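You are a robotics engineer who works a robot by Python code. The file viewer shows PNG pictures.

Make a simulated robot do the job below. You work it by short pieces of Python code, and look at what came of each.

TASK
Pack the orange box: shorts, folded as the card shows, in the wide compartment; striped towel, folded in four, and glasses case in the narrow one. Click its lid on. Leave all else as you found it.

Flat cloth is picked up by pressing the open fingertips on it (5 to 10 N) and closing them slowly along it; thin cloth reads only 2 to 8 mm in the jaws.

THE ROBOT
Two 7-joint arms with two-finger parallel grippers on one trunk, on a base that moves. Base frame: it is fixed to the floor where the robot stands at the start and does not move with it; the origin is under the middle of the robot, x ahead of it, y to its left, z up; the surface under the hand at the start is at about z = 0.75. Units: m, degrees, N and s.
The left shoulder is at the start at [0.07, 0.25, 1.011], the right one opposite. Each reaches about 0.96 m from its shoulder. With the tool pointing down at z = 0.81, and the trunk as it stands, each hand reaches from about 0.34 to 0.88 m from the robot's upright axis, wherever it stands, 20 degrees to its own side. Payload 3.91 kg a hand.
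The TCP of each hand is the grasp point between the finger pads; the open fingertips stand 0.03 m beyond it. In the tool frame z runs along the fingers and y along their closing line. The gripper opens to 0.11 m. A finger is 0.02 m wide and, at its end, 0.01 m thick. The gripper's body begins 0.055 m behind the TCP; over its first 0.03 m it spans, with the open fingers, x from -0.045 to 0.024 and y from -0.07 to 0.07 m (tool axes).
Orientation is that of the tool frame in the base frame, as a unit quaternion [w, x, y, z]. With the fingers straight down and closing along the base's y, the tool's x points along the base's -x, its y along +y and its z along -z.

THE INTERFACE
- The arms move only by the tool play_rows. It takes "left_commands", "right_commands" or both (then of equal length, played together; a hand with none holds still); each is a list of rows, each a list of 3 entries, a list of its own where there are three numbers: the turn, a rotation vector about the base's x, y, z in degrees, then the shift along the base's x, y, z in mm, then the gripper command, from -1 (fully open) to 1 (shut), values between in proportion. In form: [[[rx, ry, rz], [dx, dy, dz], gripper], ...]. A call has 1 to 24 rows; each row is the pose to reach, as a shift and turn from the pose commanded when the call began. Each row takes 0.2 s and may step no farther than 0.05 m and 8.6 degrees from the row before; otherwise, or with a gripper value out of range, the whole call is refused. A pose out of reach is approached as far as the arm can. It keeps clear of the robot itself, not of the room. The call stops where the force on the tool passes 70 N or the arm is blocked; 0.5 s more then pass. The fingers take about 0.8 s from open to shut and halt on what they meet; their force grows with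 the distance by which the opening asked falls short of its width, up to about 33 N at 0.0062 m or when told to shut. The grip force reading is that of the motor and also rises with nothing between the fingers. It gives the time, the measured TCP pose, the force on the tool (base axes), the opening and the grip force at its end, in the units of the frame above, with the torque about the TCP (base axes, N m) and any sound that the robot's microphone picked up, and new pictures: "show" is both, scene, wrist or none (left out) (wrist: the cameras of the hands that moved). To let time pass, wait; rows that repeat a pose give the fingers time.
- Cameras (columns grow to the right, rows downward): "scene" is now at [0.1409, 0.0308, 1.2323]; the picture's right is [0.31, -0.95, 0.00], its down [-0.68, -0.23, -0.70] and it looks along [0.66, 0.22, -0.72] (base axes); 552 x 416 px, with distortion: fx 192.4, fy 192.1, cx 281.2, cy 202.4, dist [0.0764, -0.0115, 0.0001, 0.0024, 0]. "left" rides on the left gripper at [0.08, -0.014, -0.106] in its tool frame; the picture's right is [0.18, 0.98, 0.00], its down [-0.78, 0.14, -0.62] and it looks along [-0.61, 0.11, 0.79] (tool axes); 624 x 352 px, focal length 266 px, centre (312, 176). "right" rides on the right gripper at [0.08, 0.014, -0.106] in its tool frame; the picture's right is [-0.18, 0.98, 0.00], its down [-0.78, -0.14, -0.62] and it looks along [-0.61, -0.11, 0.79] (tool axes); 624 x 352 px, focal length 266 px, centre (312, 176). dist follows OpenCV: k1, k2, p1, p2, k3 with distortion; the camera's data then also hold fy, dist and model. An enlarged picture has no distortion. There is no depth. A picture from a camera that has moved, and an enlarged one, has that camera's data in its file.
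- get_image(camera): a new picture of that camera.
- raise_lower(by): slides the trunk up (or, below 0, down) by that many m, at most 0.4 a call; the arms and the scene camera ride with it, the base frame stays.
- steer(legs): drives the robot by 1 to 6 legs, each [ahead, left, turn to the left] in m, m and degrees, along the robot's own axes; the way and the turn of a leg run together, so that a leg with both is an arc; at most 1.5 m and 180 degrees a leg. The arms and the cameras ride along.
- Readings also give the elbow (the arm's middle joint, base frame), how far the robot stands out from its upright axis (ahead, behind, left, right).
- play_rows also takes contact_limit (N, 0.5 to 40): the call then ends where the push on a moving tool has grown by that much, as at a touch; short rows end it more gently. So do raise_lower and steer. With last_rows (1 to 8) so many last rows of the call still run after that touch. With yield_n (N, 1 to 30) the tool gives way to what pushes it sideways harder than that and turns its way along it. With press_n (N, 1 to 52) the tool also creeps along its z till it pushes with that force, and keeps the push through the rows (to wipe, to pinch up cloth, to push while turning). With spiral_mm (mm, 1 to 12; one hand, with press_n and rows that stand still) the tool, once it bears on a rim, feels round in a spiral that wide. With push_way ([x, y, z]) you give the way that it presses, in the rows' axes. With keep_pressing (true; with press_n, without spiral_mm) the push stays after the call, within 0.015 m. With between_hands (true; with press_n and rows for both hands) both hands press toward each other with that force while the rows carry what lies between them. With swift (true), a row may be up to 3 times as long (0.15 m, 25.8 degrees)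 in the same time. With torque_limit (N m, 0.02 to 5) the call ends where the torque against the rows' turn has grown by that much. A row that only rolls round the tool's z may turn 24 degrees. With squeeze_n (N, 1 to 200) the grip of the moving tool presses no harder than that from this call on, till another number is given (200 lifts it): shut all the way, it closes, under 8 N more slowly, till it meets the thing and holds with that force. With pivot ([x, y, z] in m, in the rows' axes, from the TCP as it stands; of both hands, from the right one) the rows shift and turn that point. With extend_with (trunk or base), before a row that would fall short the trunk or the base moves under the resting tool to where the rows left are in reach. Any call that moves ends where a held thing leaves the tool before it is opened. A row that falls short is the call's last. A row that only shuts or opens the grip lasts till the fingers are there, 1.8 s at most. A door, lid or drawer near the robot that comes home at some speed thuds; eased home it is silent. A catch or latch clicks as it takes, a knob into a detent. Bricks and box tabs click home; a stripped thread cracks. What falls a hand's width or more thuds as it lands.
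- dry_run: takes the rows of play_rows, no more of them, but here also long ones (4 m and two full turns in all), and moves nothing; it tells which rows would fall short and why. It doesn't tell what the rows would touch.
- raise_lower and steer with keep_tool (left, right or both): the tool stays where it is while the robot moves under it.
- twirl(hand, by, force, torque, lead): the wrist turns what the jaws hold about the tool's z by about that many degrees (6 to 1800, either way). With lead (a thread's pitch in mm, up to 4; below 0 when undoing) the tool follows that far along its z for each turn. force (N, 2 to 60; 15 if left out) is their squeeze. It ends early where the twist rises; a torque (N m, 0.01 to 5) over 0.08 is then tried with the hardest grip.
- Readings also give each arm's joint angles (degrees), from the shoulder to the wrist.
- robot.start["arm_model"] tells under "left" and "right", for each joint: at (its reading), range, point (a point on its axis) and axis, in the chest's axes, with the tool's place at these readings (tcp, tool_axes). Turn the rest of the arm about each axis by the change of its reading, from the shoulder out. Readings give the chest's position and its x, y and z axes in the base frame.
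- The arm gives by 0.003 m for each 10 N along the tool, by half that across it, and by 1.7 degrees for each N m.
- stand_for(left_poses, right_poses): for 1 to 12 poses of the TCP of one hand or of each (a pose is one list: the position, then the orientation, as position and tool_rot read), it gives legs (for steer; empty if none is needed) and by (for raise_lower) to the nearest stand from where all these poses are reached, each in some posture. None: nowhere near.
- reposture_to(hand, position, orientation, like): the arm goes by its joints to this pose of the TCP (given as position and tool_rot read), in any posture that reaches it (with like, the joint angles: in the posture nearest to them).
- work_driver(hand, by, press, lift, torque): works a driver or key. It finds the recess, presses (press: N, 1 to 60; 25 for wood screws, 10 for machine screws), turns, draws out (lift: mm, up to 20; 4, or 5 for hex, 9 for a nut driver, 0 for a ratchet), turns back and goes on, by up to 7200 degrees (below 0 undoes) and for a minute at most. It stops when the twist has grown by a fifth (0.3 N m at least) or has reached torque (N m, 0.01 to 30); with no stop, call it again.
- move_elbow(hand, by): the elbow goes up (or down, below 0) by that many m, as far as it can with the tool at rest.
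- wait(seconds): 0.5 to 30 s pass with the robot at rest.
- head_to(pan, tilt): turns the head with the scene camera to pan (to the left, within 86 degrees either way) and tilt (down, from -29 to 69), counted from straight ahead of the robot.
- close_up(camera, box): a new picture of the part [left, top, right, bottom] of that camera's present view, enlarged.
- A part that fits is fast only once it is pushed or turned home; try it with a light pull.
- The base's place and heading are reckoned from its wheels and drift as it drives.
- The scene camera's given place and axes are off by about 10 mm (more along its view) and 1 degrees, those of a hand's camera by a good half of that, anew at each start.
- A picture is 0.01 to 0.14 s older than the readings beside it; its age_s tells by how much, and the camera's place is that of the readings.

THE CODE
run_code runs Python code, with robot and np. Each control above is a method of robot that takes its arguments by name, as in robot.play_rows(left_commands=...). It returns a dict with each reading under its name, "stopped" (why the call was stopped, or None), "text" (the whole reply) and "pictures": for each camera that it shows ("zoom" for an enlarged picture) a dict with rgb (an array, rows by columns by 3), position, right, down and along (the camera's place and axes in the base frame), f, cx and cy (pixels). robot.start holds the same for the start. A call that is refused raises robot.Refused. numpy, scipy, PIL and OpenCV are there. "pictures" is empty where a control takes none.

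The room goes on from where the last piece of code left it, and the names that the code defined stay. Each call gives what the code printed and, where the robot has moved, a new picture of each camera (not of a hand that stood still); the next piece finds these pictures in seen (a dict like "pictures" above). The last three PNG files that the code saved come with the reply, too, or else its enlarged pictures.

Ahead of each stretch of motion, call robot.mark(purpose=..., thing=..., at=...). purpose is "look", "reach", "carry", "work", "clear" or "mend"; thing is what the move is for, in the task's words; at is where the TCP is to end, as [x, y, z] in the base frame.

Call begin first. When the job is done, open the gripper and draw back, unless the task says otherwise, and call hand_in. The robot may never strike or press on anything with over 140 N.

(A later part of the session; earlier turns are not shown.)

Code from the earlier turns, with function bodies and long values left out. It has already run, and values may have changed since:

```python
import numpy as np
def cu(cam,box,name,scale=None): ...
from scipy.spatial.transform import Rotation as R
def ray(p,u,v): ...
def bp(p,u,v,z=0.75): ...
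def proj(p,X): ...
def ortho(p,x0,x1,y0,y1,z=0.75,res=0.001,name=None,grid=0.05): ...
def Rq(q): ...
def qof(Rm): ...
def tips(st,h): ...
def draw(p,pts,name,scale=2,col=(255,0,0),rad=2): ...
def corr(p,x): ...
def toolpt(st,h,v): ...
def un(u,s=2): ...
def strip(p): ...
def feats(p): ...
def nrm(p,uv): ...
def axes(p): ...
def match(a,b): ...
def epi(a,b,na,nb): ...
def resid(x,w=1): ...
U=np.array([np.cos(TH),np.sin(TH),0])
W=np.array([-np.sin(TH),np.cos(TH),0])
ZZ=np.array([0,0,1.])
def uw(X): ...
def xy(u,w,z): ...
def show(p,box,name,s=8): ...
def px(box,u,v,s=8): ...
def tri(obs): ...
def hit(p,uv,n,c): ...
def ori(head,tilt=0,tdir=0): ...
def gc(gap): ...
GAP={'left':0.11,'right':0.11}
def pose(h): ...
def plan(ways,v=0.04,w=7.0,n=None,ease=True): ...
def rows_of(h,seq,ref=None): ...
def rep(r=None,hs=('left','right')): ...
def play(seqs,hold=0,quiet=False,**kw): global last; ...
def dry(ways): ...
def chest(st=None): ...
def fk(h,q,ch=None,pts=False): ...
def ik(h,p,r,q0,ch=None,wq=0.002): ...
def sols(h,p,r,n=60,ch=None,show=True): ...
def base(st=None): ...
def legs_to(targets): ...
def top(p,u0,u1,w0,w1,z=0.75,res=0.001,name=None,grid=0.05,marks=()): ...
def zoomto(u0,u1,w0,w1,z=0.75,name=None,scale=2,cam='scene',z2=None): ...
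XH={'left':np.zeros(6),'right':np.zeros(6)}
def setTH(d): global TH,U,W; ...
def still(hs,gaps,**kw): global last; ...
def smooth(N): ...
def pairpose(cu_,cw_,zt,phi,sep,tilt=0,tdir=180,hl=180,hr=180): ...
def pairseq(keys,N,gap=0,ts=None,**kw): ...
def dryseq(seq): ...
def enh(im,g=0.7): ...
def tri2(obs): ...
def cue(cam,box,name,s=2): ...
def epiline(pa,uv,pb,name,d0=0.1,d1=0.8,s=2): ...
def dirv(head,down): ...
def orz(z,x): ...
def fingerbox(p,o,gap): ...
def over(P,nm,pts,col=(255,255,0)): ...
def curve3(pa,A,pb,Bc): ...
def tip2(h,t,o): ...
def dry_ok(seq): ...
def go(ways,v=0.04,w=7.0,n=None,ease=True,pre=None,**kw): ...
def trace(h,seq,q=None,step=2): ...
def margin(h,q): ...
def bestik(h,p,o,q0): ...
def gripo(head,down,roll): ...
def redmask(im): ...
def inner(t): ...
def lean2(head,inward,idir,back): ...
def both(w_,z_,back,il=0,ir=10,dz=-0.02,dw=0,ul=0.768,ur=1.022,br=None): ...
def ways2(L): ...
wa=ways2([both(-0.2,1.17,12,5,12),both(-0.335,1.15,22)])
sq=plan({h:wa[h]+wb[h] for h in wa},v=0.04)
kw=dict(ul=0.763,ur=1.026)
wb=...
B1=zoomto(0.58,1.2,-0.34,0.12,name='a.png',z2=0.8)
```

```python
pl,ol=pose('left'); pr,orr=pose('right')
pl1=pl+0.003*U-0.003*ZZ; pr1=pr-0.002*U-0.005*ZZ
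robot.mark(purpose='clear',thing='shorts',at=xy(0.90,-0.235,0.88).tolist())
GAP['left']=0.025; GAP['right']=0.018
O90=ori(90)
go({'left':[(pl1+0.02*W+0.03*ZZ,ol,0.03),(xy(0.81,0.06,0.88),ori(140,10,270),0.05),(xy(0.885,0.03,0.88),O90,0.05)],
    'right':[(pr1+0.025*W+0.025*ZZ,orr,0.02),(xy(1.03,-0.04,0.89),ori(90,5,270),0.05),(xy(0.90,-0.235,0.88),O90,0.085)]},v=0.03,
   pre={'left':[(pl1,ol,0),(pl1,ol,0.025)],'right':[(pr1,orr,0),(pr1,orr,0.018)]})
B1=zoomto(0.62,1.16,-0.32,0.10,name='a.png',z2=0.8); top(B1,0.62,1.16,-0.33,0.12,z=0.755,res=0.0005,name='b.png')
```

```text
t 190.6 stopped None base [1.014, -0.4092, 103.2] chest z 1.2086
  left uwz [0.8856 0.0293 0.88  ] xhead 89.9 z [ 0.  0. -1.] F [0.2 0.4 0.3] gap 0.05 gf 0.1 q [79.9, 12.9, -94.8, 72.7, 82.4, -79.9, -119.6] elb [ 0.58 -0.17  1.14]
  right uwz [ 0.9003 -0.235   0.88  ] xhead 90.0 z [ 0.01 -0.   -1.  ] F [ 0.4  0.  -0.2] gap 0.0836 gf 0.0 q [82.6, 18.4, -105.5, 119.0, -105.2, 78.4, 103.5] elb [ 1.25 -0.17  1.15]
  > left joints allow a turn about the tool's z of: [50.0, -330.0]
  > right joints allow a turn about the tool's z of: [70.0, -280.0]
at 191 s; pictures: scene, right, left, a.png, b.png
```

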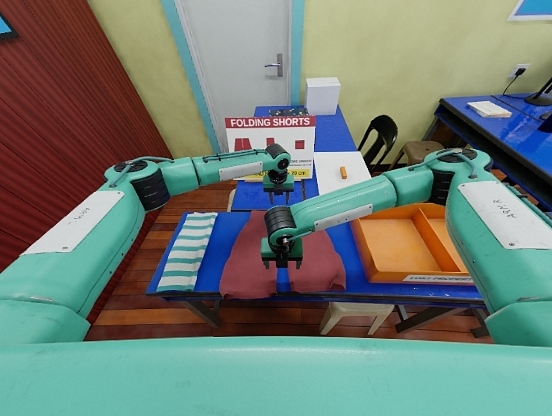

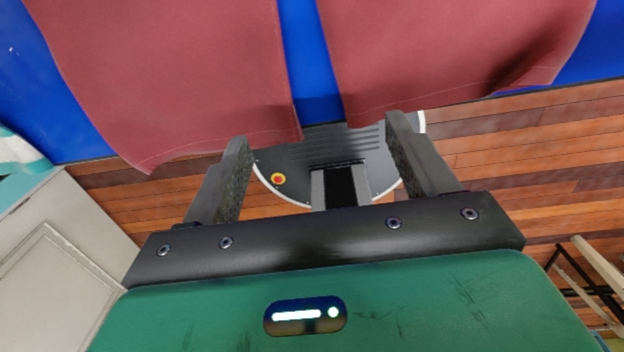

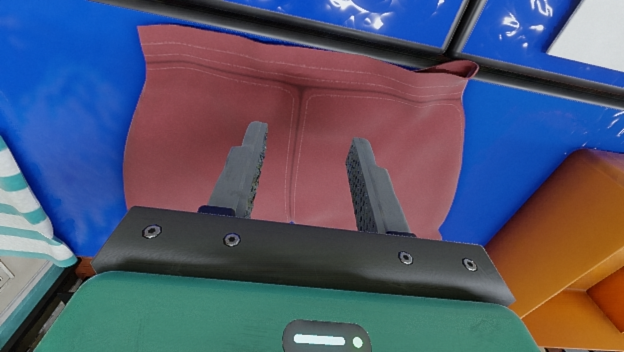

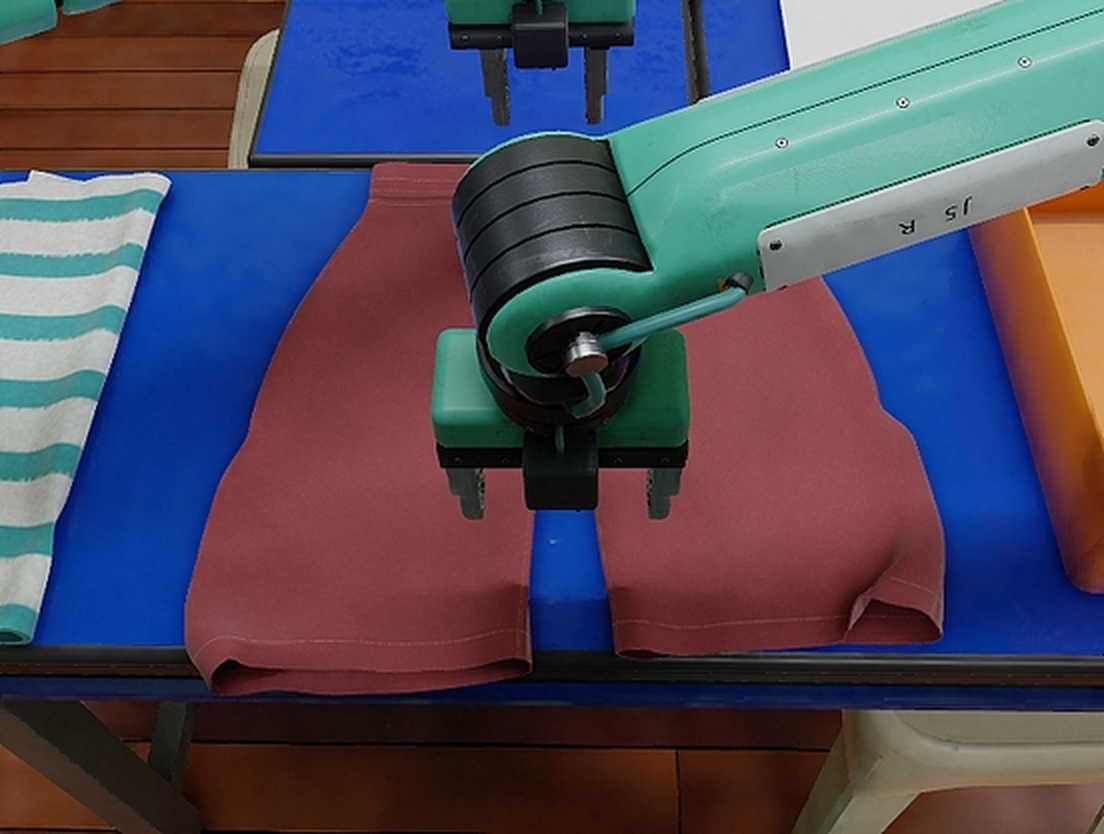

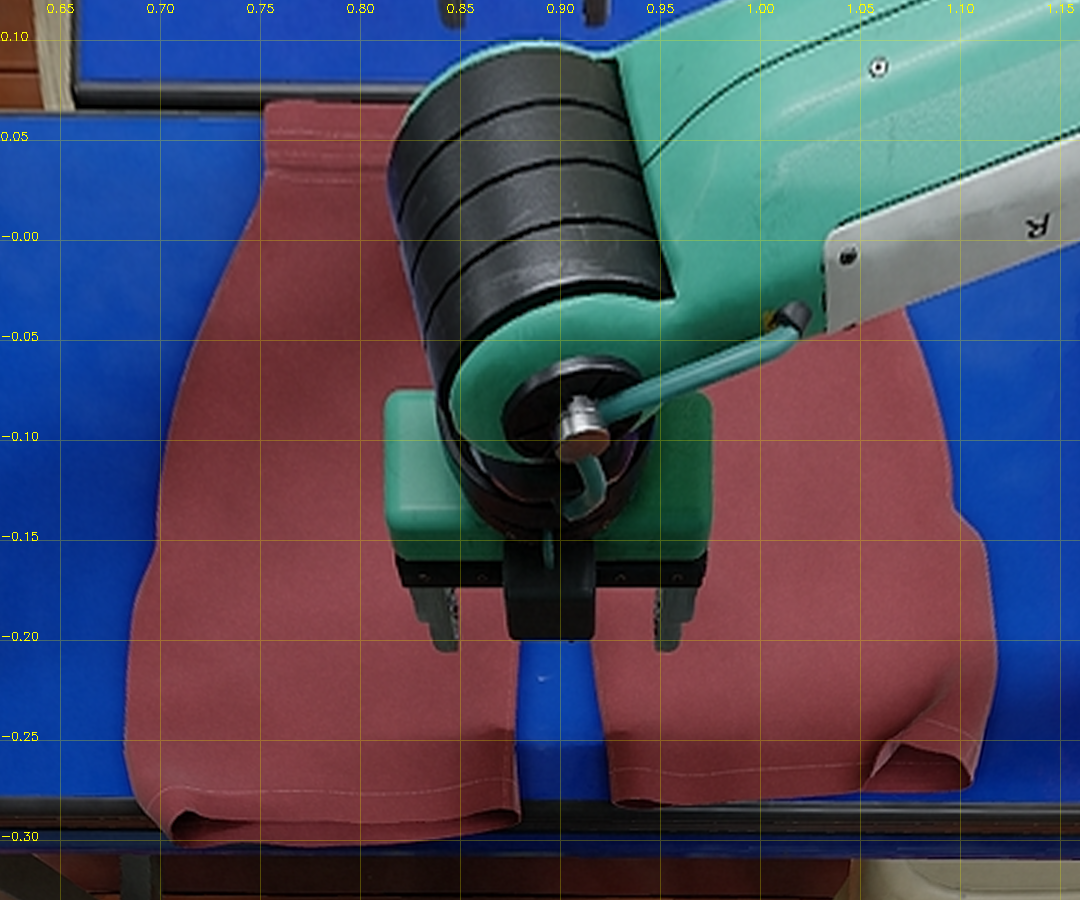

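```python
cl=corr(seen['left'],XH['left']); cr=corr(seen['right'],XH['right'])
top(cl,0.68,1.12,-0.16,0.12,z=0.755,res=0.0004,name='a.png',grid=0.025); top(cr,0.66,1.16,-0.34,-0.1,z=0.755,res=0.0004,name='b.png',grid=0.025)
cu('left',[400,30,500,110],'c.png',1.5)
```

```text
at 191 s; pictures: a.png, b.png, c.png
```

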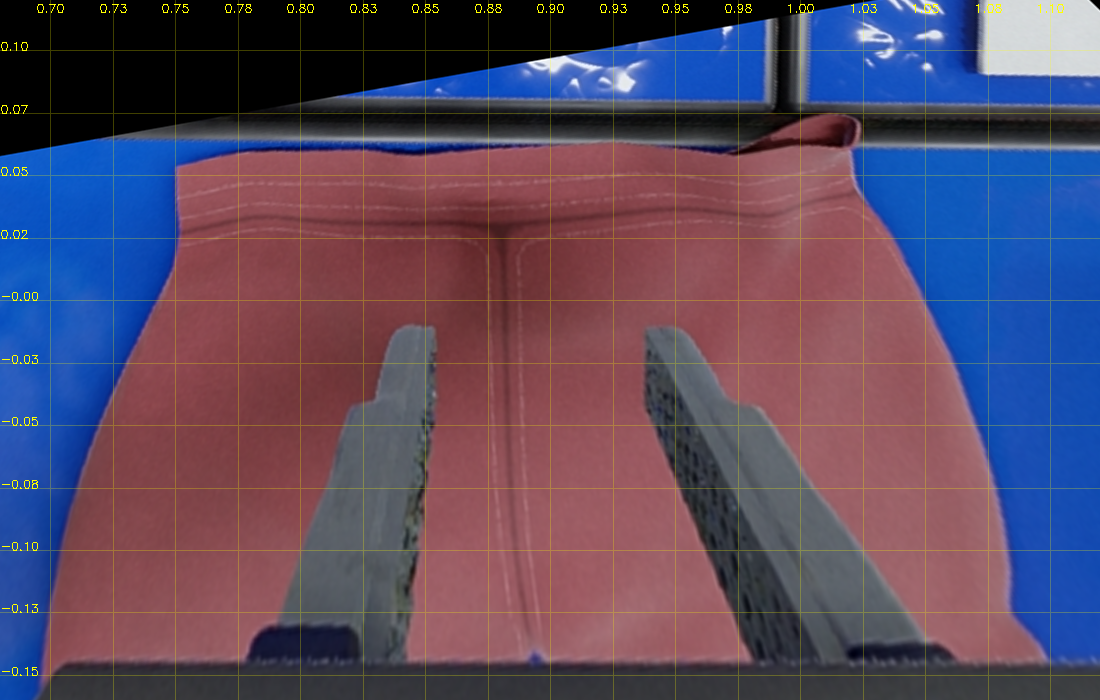

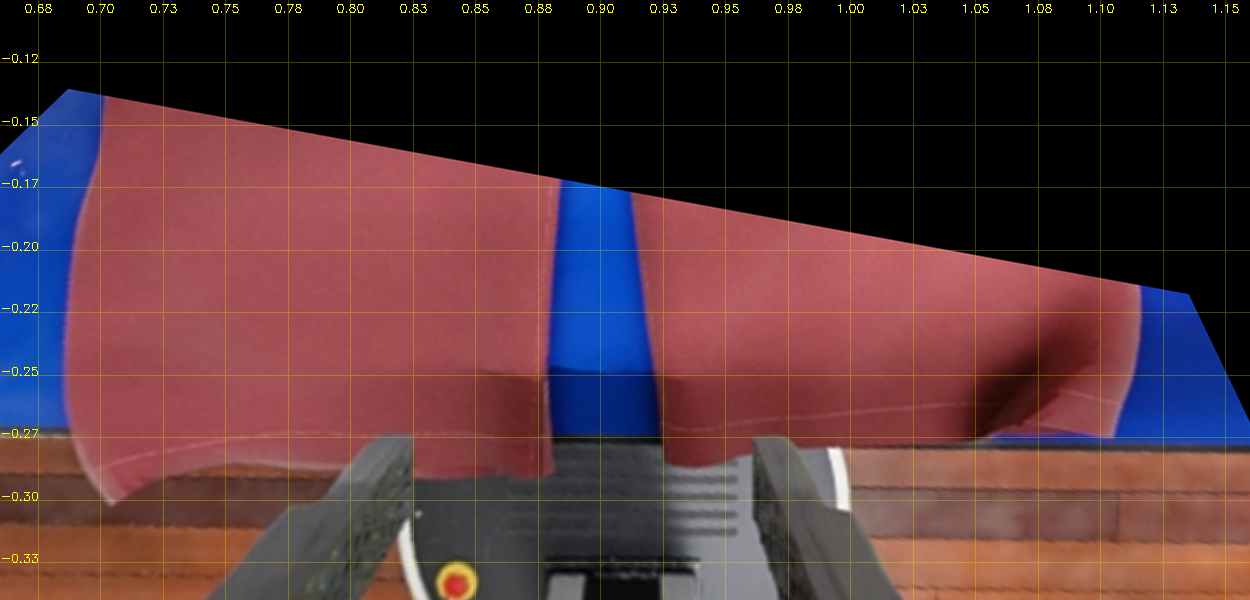

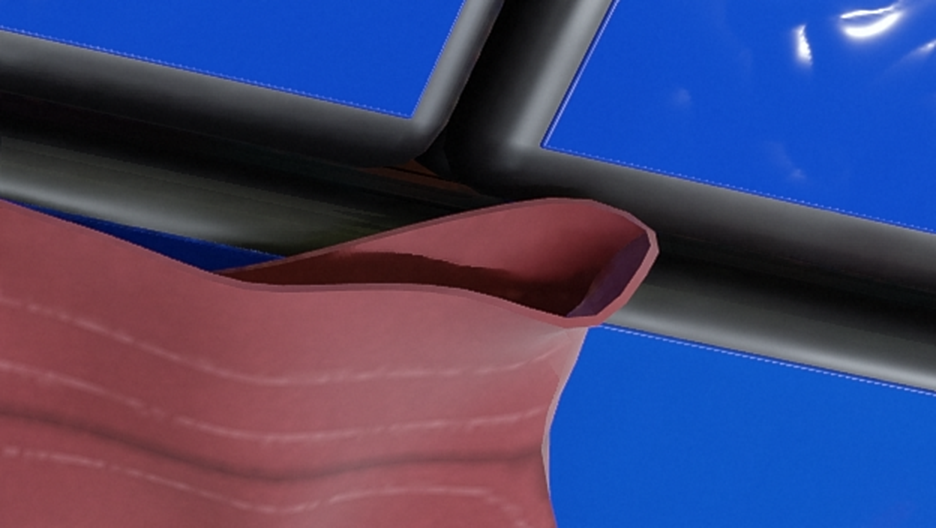

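```python
OP=ori(93.6); PL=xy(0.884,0.030,0.794); PR=xy(0.901,-0.241,0.794)
robot.mark(purpose='reach',thing='shorts',at=(PR-0.01*ZZ).tolist())
go({'left':[(PL,OP,0.06)],'right':[(PR,OP,0.088)]},v=0.025,hold=1)
still(('left','right'),{'left':[0.06]*7,'right':[0.088]*7},press_n=7)
```

```text
t 192.4 stopped None base [1.014, -0.4092, 103.2] chest z 1.2084
  left uwz [0.884  0.0305 0.7939] xhead 93.5 z [ 0.01 -0.   -1.  ] F [0.  0.2 0.3] gap 0.0596 gf 0.0 q [73.5, 10.3, -97.6, 65.6, 79.1, -73.5, -119.0] elb [ 0.59 -0.18  1.09]
  right uwz [ 0.9007 -0.2412  0.7933] xhead 93.4 z [-0.  0. -1.] F [0.4 0.  0.5] gap 0.0866 gf 0.1 q [75.6, 17.0, -112.2, 113.5, -114.5, 72.4, 100.1] elb [ 1.25 -0.18  1.1 ]
  > left joints allow a turn about the tool's z of: [50.0, -320.0]
  > right joints allow a turn about the tool's z of: [110.0, -280.0]
t 193.9 stopped None base [1.014, -0.4092, 103.2] chest z 1.2085
  left uwz [0.8838 0.0306 0.7834] xhead 93.4 z [ 0.  0. -1.] F [-0.6  1.2  6.3] gap 0.0596 gf 0.1 q [72.5, 9.8, -97.8, 64.3, 78.5, -72.8, -119.5] elb [ 0.6  -0.18  1.09]
  right uwz [ 0.9009 -0.2414  0.7828] xhead 93.4 z [ 0.  0. -1.] F [0.3 0.7 5.9] gap 0.0866 gf 0.1 q [74.6, 16.8, -112.7, 112.4, -115.5, 71.9, 99.8] elb [ 1.24 -0.18  1.1 ]
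  > left joints allow a turn about the tool's z of: [50.0, -300.0]
  > right joints allow a turn about the tool's z of: [120.0, -280.0]
at 194 s; pictures: scene, right, left
```

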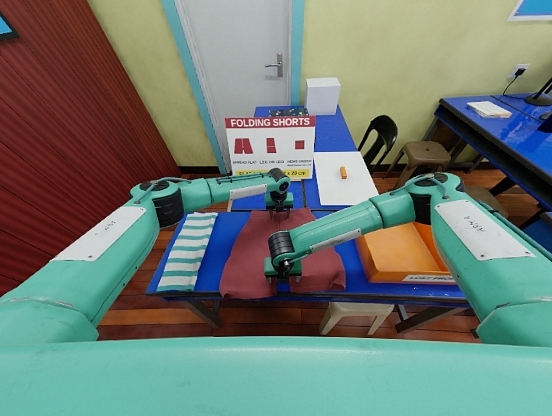

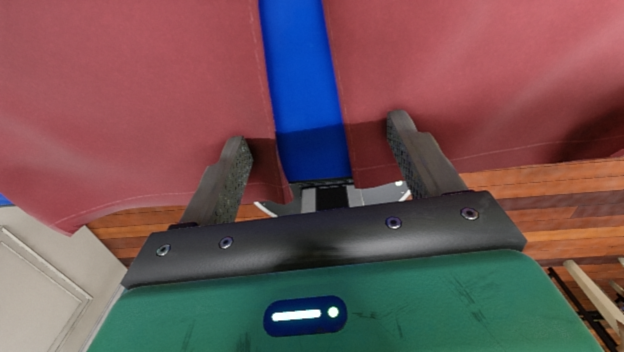

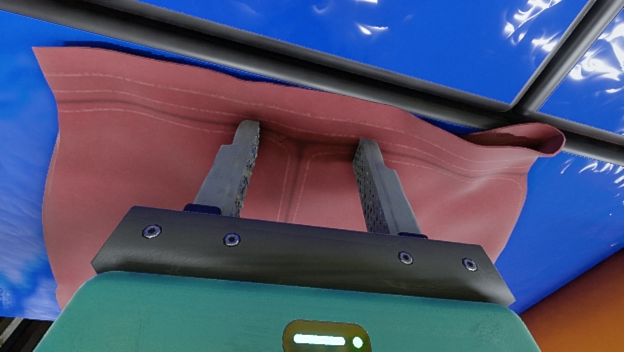

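```python
cl=corr(seen['left'],XH['left']); cr=corr(seen['right'],XH['right'])
top(cl,0.70,1.08,-0.06,0.10,z=0.755,res=0.0004,name='a.png',grid=0.025); top(cr,0.68,1.14,-0.32,-0.15,z=0.755,res=0.0004,name='b.png',grid=0.025)
```

```text
at 194 s; pictures: a.png, b.png
```

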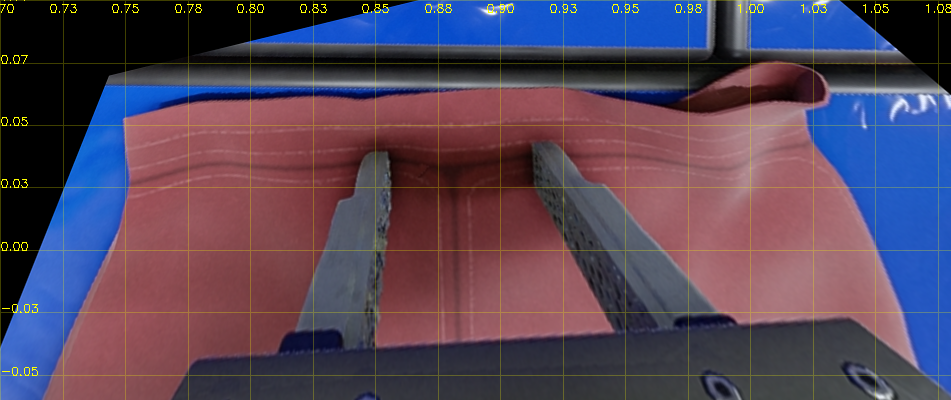

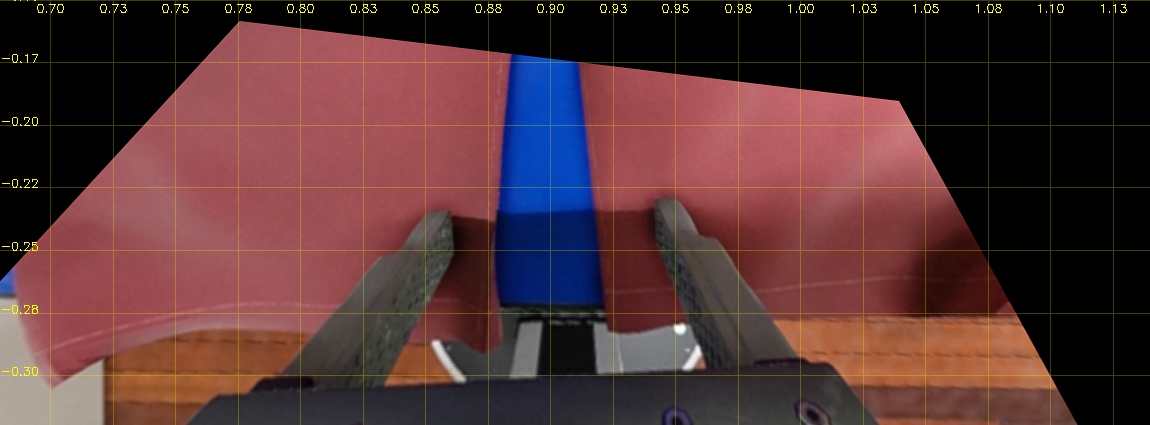

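```python
robot.mark(purpose='work',thing='shorts',at=(PR-0.01*ZZ).tolist())
still(('left','right'),{'left':[0.05,0.04,0.028,0.016,0.006,0],'right':[0.072,0.056,0.04,0.024,0.01,0]},press_n=7)
cue('left',[220,40,420,200],'a.png'); cue('right',[220,40,420,220],'b.png'); zoomto(0.62,1.16,-0.32,0.10,name='c.png',z2=0.8)
```

```text
t 202.5 stopped None base [1.014, -0.4092, 103.2] chest z 1.2083
  left uwz [0.8842 0.0307 0.7834] xhead 93.6 z [ 0.  0. -1.] F [ 0.9 -0.6  6.6] gap 0.007 gf 33.5 q [72.5, 9.8, -97.6, 64.2, 78.4, -72.9, -119.5] elb [ 0.6  -0.18  1.09]
  right uwz [ 0.9007 -0.2415  0.7828] xhead 93.5 z [ 0.  0. -1.] F [0.8 0.1 6.7] gap 0.0041 gf 12.5 q [74.5, 16.8, -112.6, 112.4, -115.7, 72.0, 99.7] elb [ 1.24 -0.18  1.1 ]
  > left joints allow a turn about the tool's z of: [50.0, -300.0]
  > right joints allow a turn about the tool's z of: [120.0, -280.0]
at 203 s; pictures: scene, right, left, a.png, b.png, c.png
```

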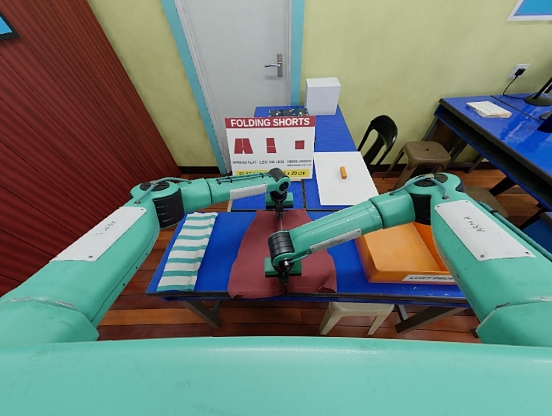

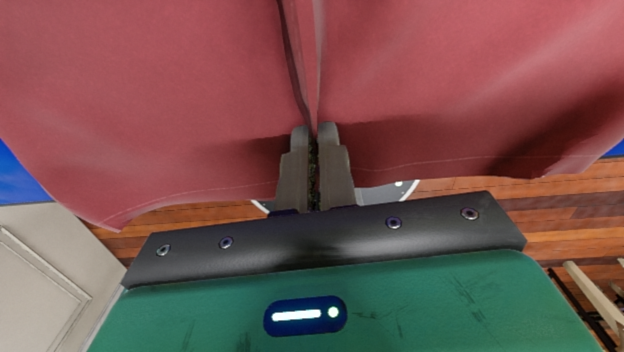

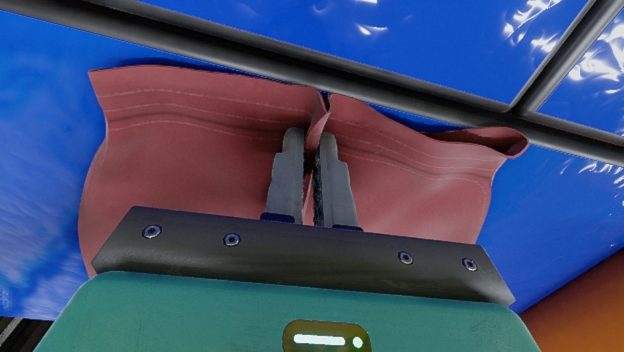

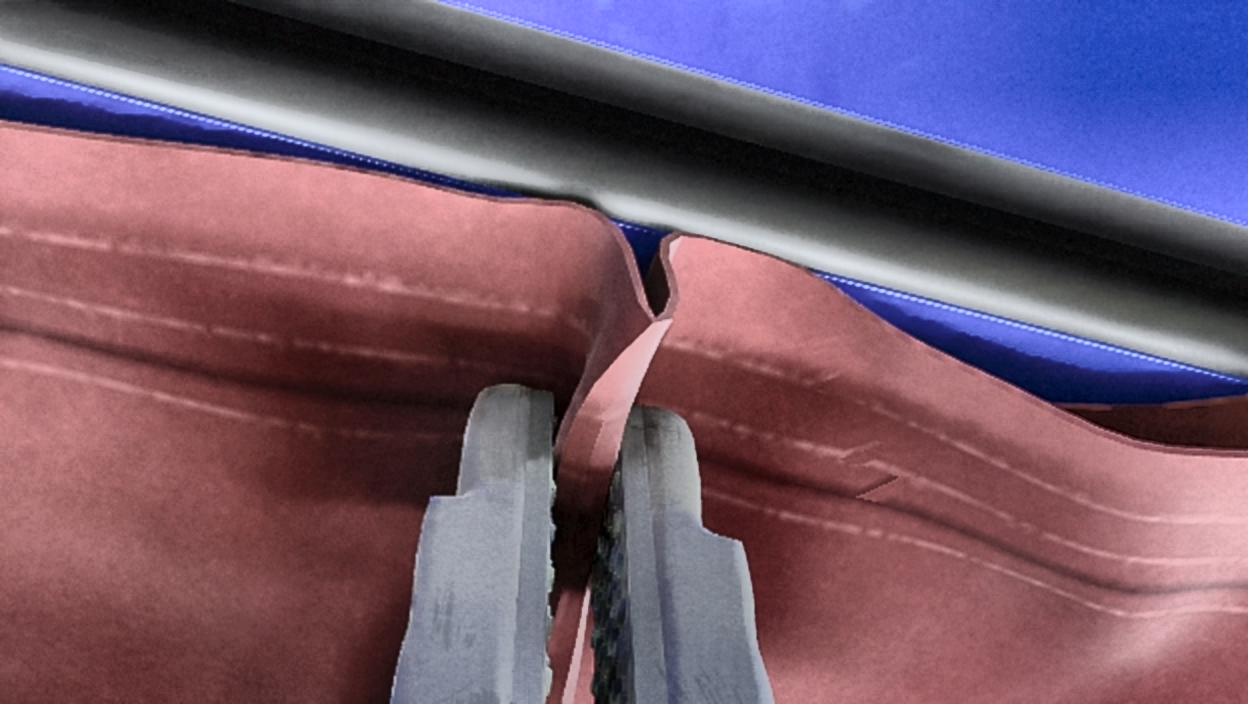

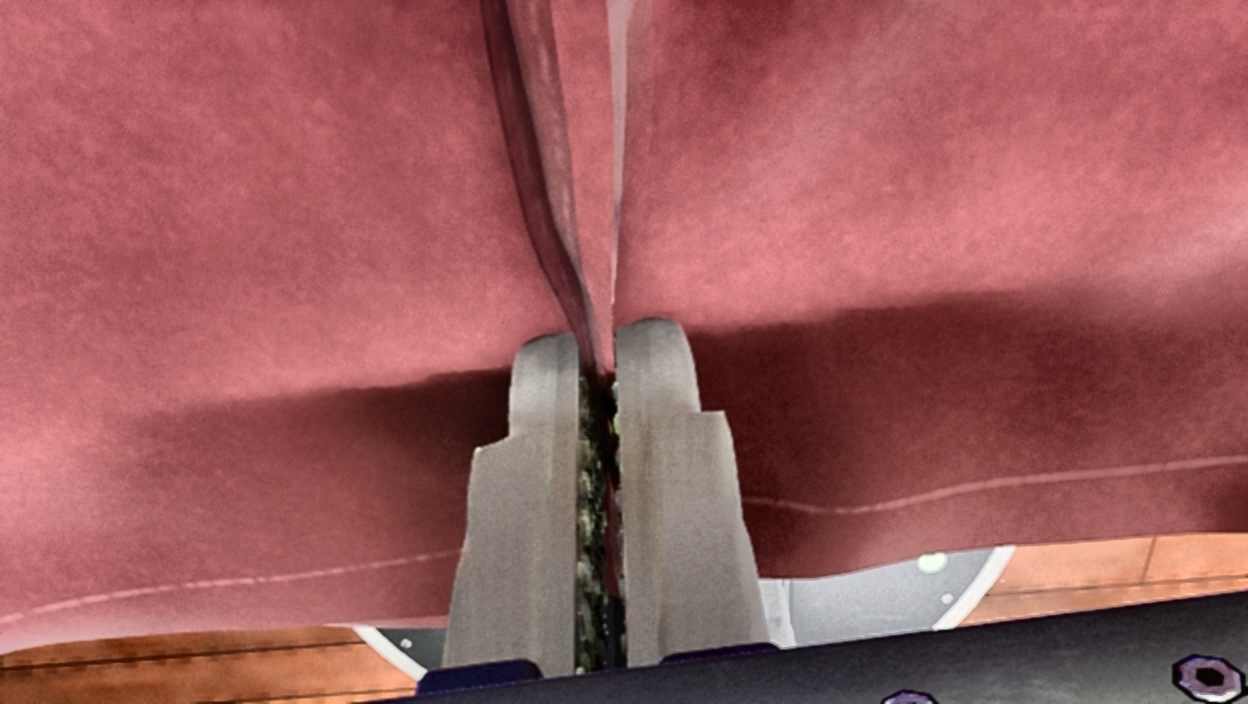

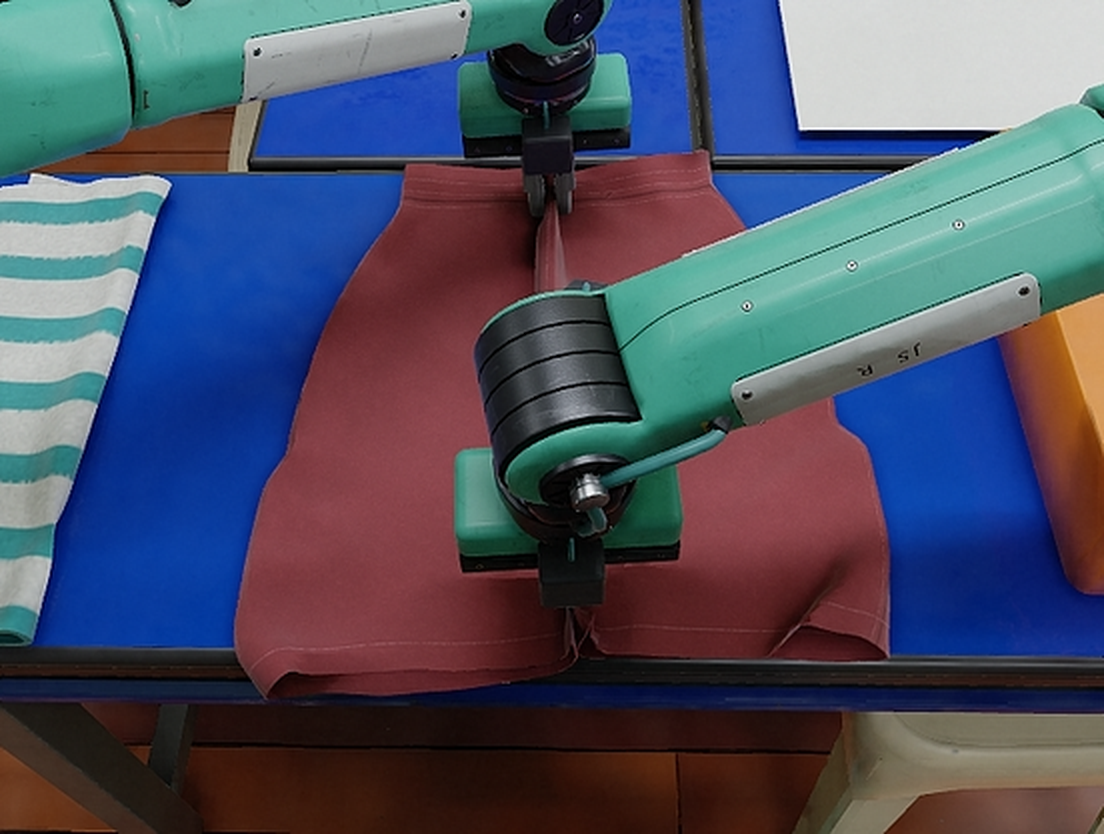

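```python
robot.mark(purpose='work',thing='shorts',at=xy(0.90,-0.24,1.0).tolist())
go({'left':[(xy(0.884,0.032,1.0),OP,0)],'right':[(xy(0.901,-0.241,1.0),OP,0)]},v=0.018)
cue('left',[200,0,440,200],'a.png'); cue('right',[180,0,440,220],'b.png'); cue('scene',[230,130,340,310],'c.png')
```

```text
t 205.8 stopped None base [1.014, -0.4092, 103.2] chest z 1.2076
  left uwz [0.884  0.0318 0.9967] xhead 93.7 z [ 0.  0. -1.] F [-0.  -0.1 -0.2] gap 0.0067 gf 33.1 q [88.5, 14.1, -90.3, 75.9, 88.5, -88.9, -114.8] elb [ 0.57 -0.17  1.2 ]
  right uwz [ 0.9018 -0.2399  0.9968] xhead 93.5 z [-0.   -0.01 -1.  ] F [ 0.2  0.5 -0.8] gap 0.0041 gf 12.5 q [92.1, 20.0, -95.2, 123.9, -90.9, 85.0, 100.7] elb [ 1.26 -0.17  1.22]
  > left joints allow a turn about the tool's z of: [50.0, -290.0]
  > right joints allow a turn about the tool's z of: [70.0, -270.0]
at 208 s; pictures: scene, right, left, a.png, b.png, c.png
```

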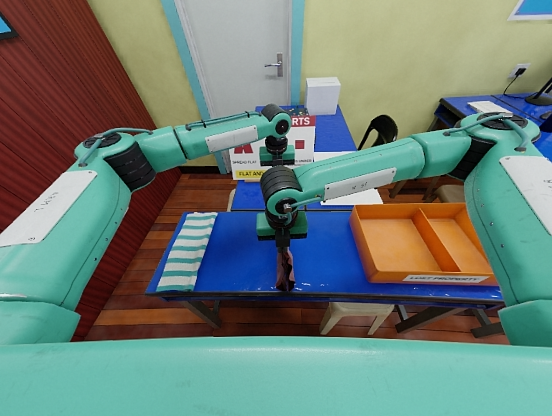

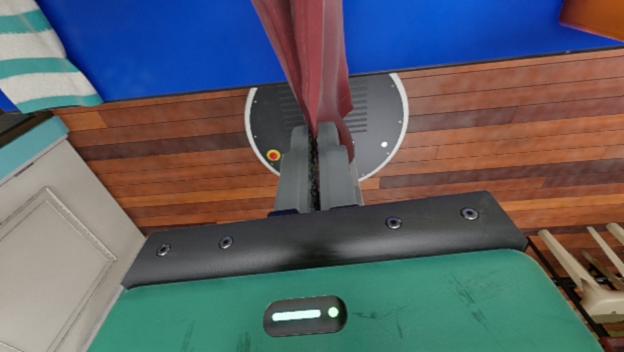

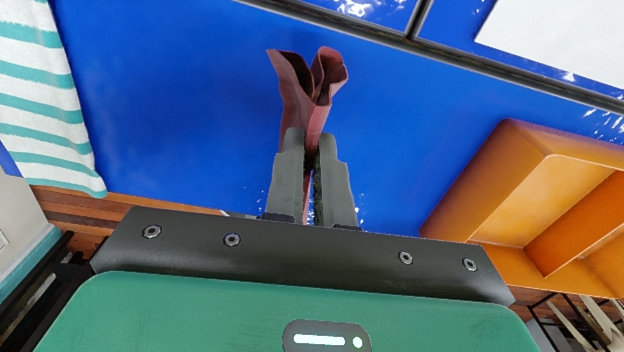

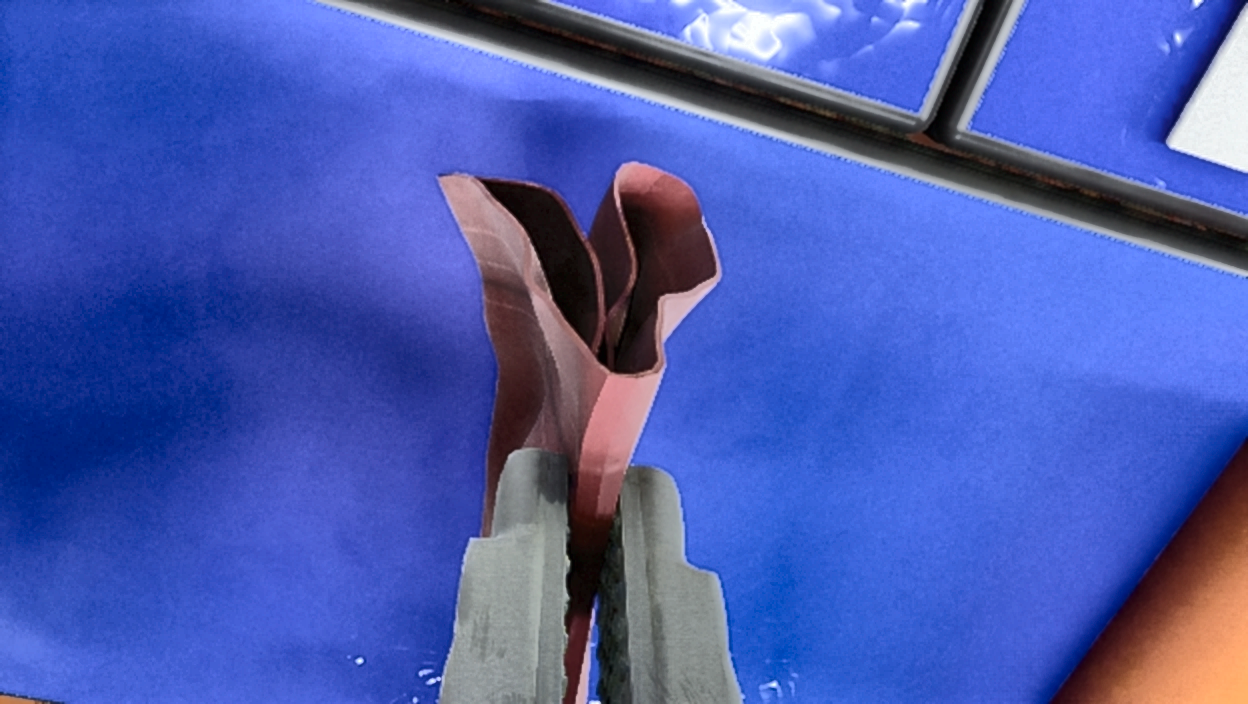

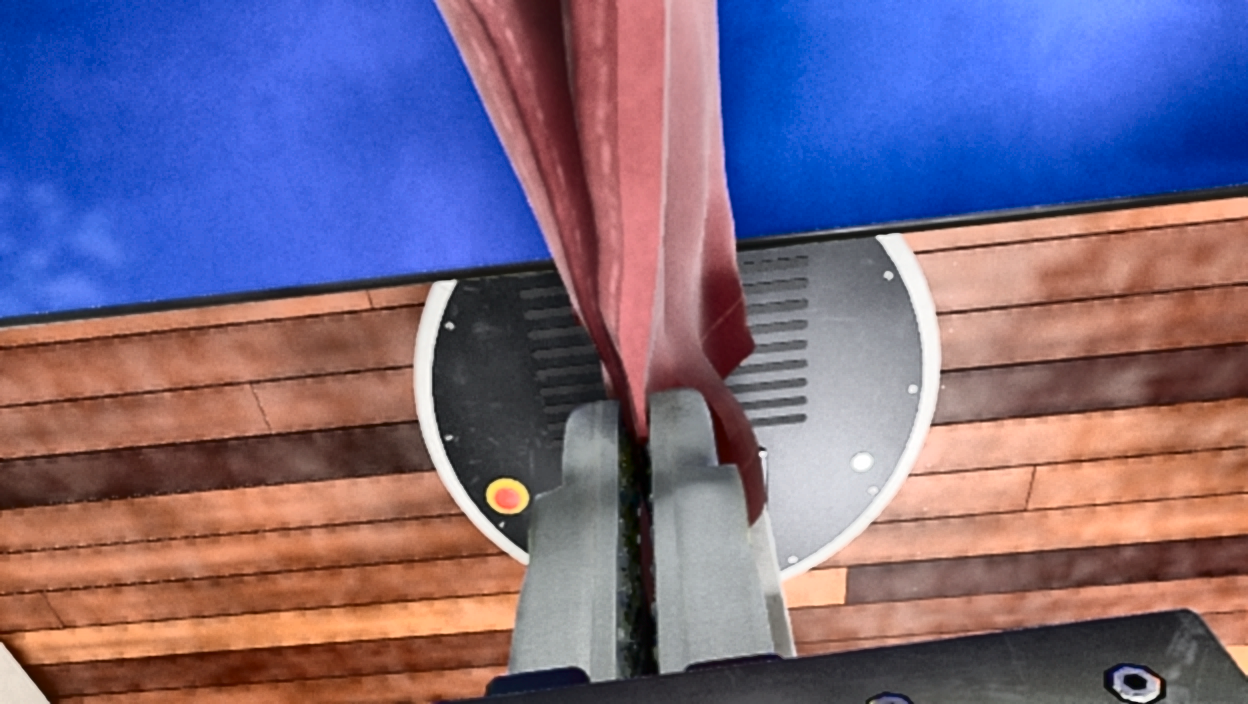

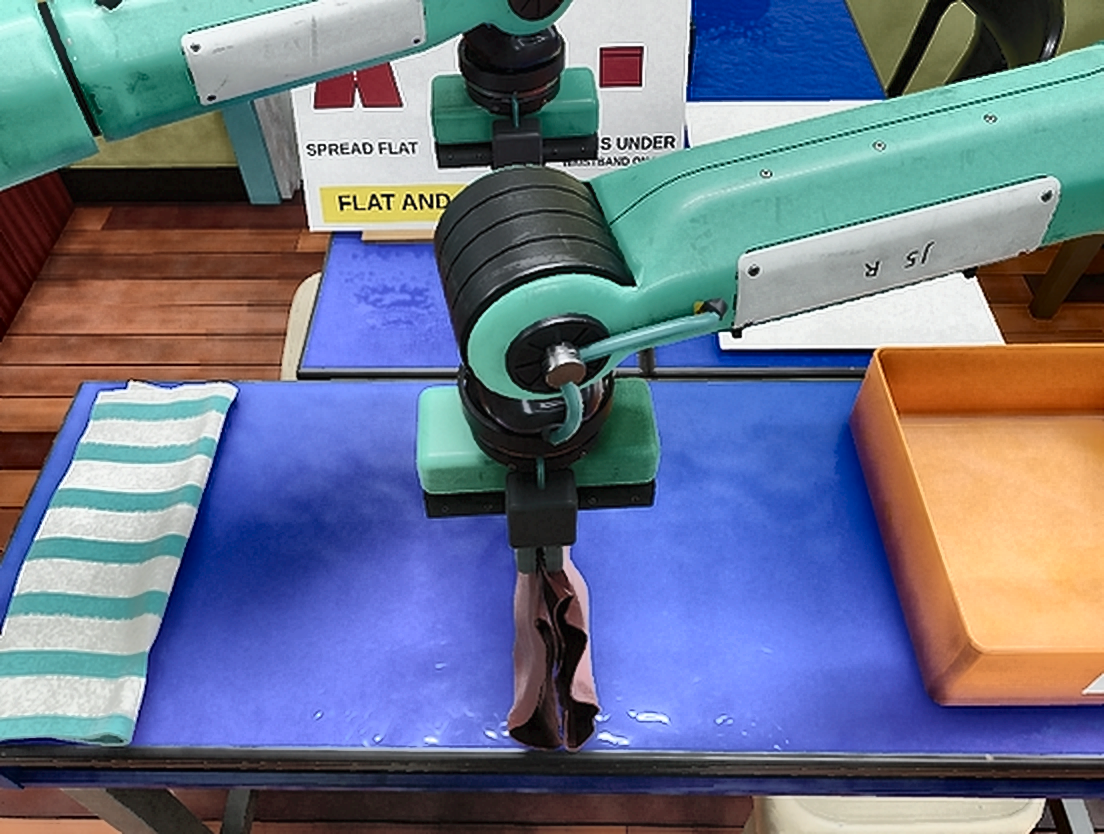

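```python
pl=uw(pose('left')[0]); pr=uw(pose('right')[0]); c=(pl+pr)/2; sep=np.linalg.norm((pr-pl)[:2]); phi=np.degrees(np.arctan2(*(pr-pl)[[1,0]])); print(c,sep,phi)
cw=c[1]+0.002
s1=pairseq([(c[0],c[1],c[2]-.03,phi,sep,0),(0.735,cw,0.957,-90,sep,0)],12)
s2=pairseq([(0.735,cw,0.957,-90,sep,0),(0.765,cw,0.928,-90,sep,2),(0.815,cw,0.893,-90,sep,10),(0.872,cw,0.842,-90,sep,20),(0.925,cw,0.795,-90,sep,31),(0.972,cw,0.77,-90,sep,38)],20,ts=[0,1,2.2,3.7,5.1,6.2])
sq={h:s1[h]+s2[h] for h in s1}; ok=dry_ok(sq); trace('left',sq['left'],step=8); trace('right',sq['right'],step=8)
if ok:
    robot.mark(purpose='work',thing='shorts',at=s2['right'][-1][0].tolist())
    play(s1); play(s2)
B1=zoomto(0.62,1.16,-0.32,0.10,name='a.png',z2=0.8); top(B1,0.62,1.16,-0.33,0.12,z=0.757,res=0.0005,name='b.png')
```

```text
[ 0.8929 -0.1041  0.9968] 0.2722622632683421 -86.24230098924696
DRY: left hand would fall short: row 23, 24 (row 23: joint 2 at its end (1 is at the shoulder); short by 0.029 m and 3.0 degrees; the last pose is in reach with the trunk moved by -0.25 m; with extend_with the robot looks for a place from which the rows are in reach)
    0 [  88.   15.  -90.   76.   88.  -89. -116.] 0.0 [ 0.56 -0.17  1.2 ]
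    8 [  88.   28.  -91.   83.   88.  -88. -125.] 0.0 [ 0.48 -0.2   1.19]
    16 [  85.   23.  -94.   80.   84.  -87. -123.] 0.0 [ 0.51 -0.19  1.18]
    24 [  80.   -2. -104.   56.   77.  -94. -120.] 0.0 [ 0.68 -0.17  1.13]
    31 [  66.  -23.  -90.   25.   48. -101. -129.] 0.024 [ 0.82 -0.23  1.06]
    0 [ 92.  19. -95. 122. -91.  85. 101.] 0.0 [ 1.26 -0.17  1.22]
    8 [ 91.  -0. -95. 106. -91.  85. 105.] 0.0 [ 1.13 -0.15  1.21]
    16 [ 86.   5. -98. 110. -98.  79. 106.] 0.0 [ 1.16 -0.16  1.18]
    24 [  74.   31. -105.  123. -117.   56.   98.] 0.0 [ 1.34 -0.22  1.11]
    31 [  68.   49. -111.  121. -115.   30.   75.] 0.0 [ 1.44 -0.3   1.1 ]
at 208 s; pictures: scene, a.png, b.png
```

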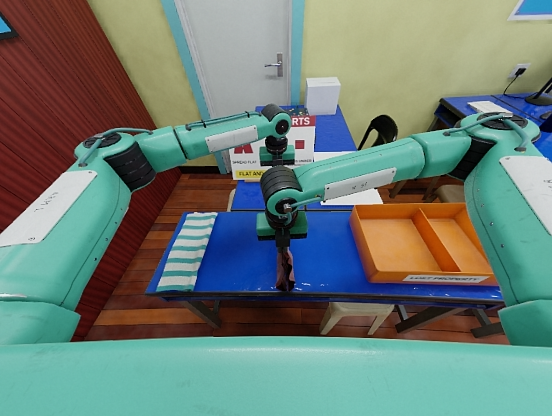

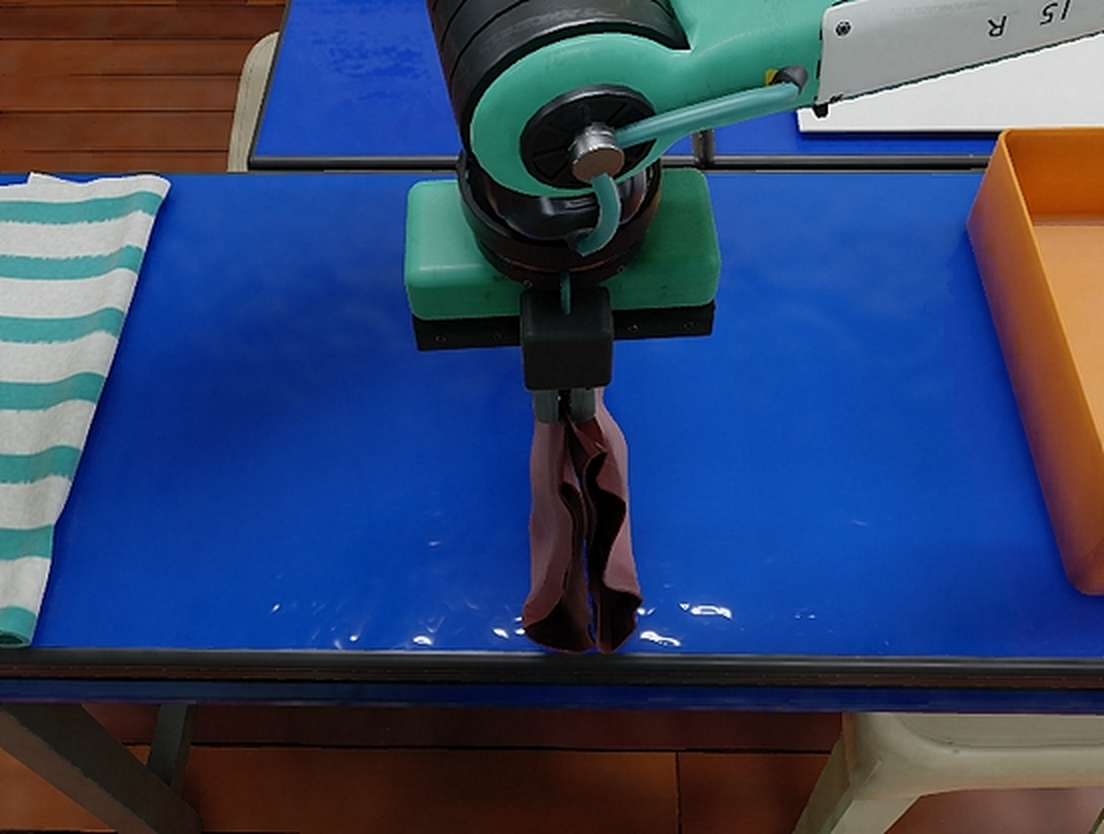

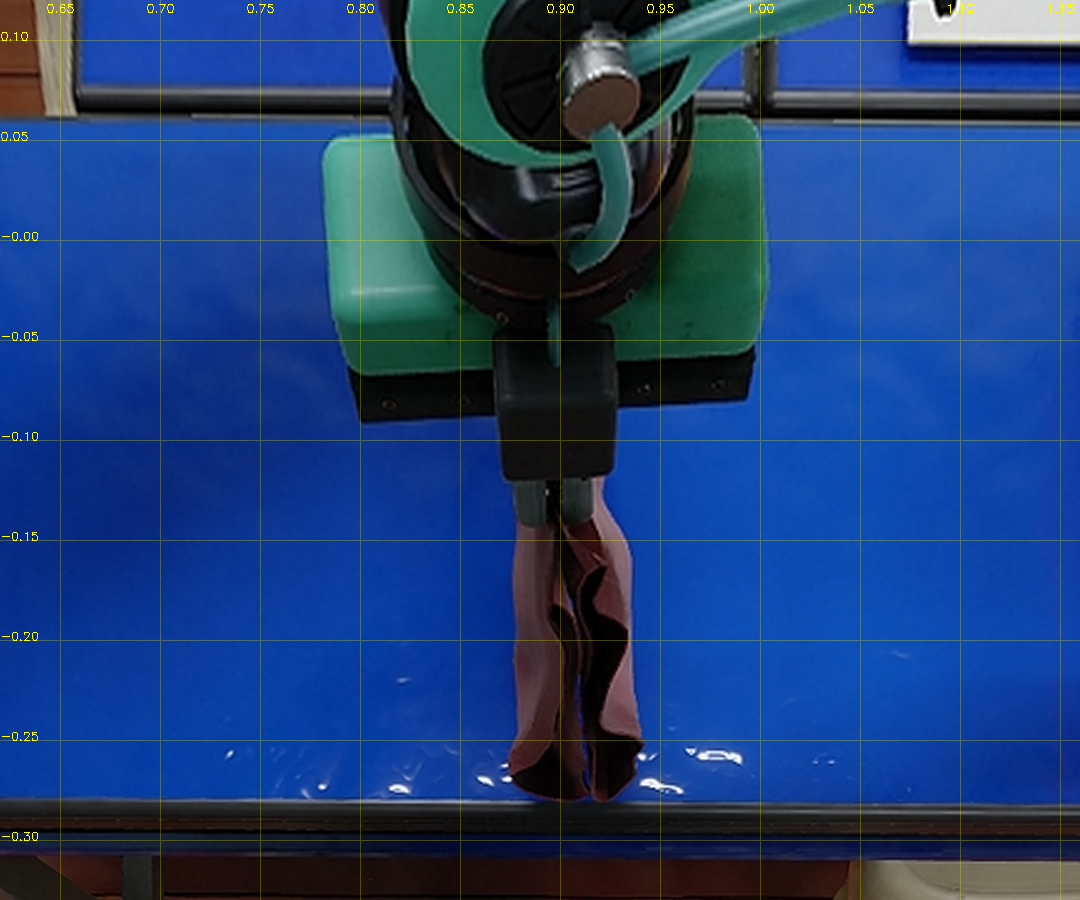

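```python
s1=pairseq([(c[0],c[1],c[2]-.03,phi,sep,0),(1.04,cw,0.957,-90,sep,0)],12,tdir=0)
s2=pairseq([(1.04,cw,0.957,-90,sep,0),(1.01,cw,0.928,-90,sep,2),(0.96,cw,0.893,-90,sep,10),(0.903,cw,0.842,-90,sep,20),(0.85,cw,0.795,-90,sep,30),(0.803,cw,0.77,-90,sep,36)],20,ts=[0,1,2.2,3.7,5.1,6.2],tdir=0)
sq={h:s1[h]+s2[h] for h in s1}; ok=dry_ok(sq); trace('left',sq['left'],step=8); trace('right',sq['right'],step=8)
if ok:
    robot.mark(purpose='work',thing='shorts',at=s2['right'][-1][0].tolist())
    play(s1); play(s2)
B1=zoomto(0.62,1.16,-0.32,0.10,name='a.png',z2=0.8); top(B1,0.62,1.16,-0.33,0.12,z=0.757,res=0.0005,name='b.png')
```

```text
0 [  88.   13.  -90.   75.   88.  -89. -115.] 0.0 [ 0.58 -0.16  1.2 ]
    8 [  88.   -4.  -91.   58.   88.  -88. -118.] 0.0 [ 0.69 -0.16  1.19]
    16 [  83.    1.  -91.   63.   87.  -82. -119.] 0.0 [ 0.66 -0.16  1.16]
    24 [  71.   22.  -86.   75.   89.  -64. -132.] 0.0 [ 0.52 -0.2   1.08]
    31 [  60.   31.  -79.   72.   99.  -57. -153.] 0.0 [ 0.46 -0.25  1.04]
    0 [ 92.  21. -96. 124. -91.  85. 100.] 0.0 [ 1.27 -0.17  1.22]
    8 [ 92.  38. -98. 133. -93.  84.  94.] 0.0 [ 1.38 -0.23  1.22]
    16 [  88.   31. -102.  129.  -98.   86.   99.] 0.0 [ 1.34 -0.2   1.19]
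    24 [  81.    2. -110.  104.  -97.   96.  105.] 0.0 [ 1.14 -0.16  1.14]
    31 [  74.  -17. -115.   77.  -95.  103.  100.] 0.0 [ 1.01 -0.2   1.09]
t 211.5 stopped None base [1.014, -0.4092, 103.2] chest z 1.2131
  left uwz [1.0397 0.0338 0.9875] xhead 89.9 z [-0.01  0.   -1.  ] F [ 0.5  0.3 -0.2] gap 0.0067 gf 33.3 q [87.1, -8.4, -90.4, 53.2, 87.2, -88.2, -118.8] elb [ 0.72 -0.17  1.19]
  right uwz [ 1.0396 -0.2385  0.9875] xhead 90.1 z [ 0.  0. -1.] F [ 0.1  0.2 -0.7] gap 0.0041 gf 11.9 q [92.1, 43.1, -98.7, 134.8, -94.5, 84.0, 92.1] elb [ 1.41 -0.25  1.22]
  > left joints allow a turn about the tool's z of: [50.0, -290.0]
  > right joints allow a turn about the tool's z of: [80.0, -260.0]
t 217.0 stopped None base [1.014, -0.4092, 103.3] chest z 1.209
  left uwz [0.7847 0.0341 0.7928] xhead 89.7 z [ 0.59 -0.01 -0.81] F [-1.8  0.6  0.8] gap 0.0067 gf 33.4 q [59.8, 31.3, -78.4, 72.1, 99.3, -57.4, -152.8] elb [ 0.46 -0.25  1.04]
  right uwz [ 0.7852 -0.2385  0.7933] xhead 90.0 z [ 0.58 -0.   -0.81] F [ 0.3  0.2 -0.1] gap 0.0041 gf 11.8 q [74.3, -17.1, -115.7, 77.7, -94.7, 102.0, 100.2] elb [ 1.01 -0.2   1.1 ]
  > left joints allow a turn about the tool's z of: [20.0, -350.0]
  > right joints allow a turn about the tool's z of: [70.0, -270.0]
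at 217 s; pictures: scene, right, left, a.png, b.png
```

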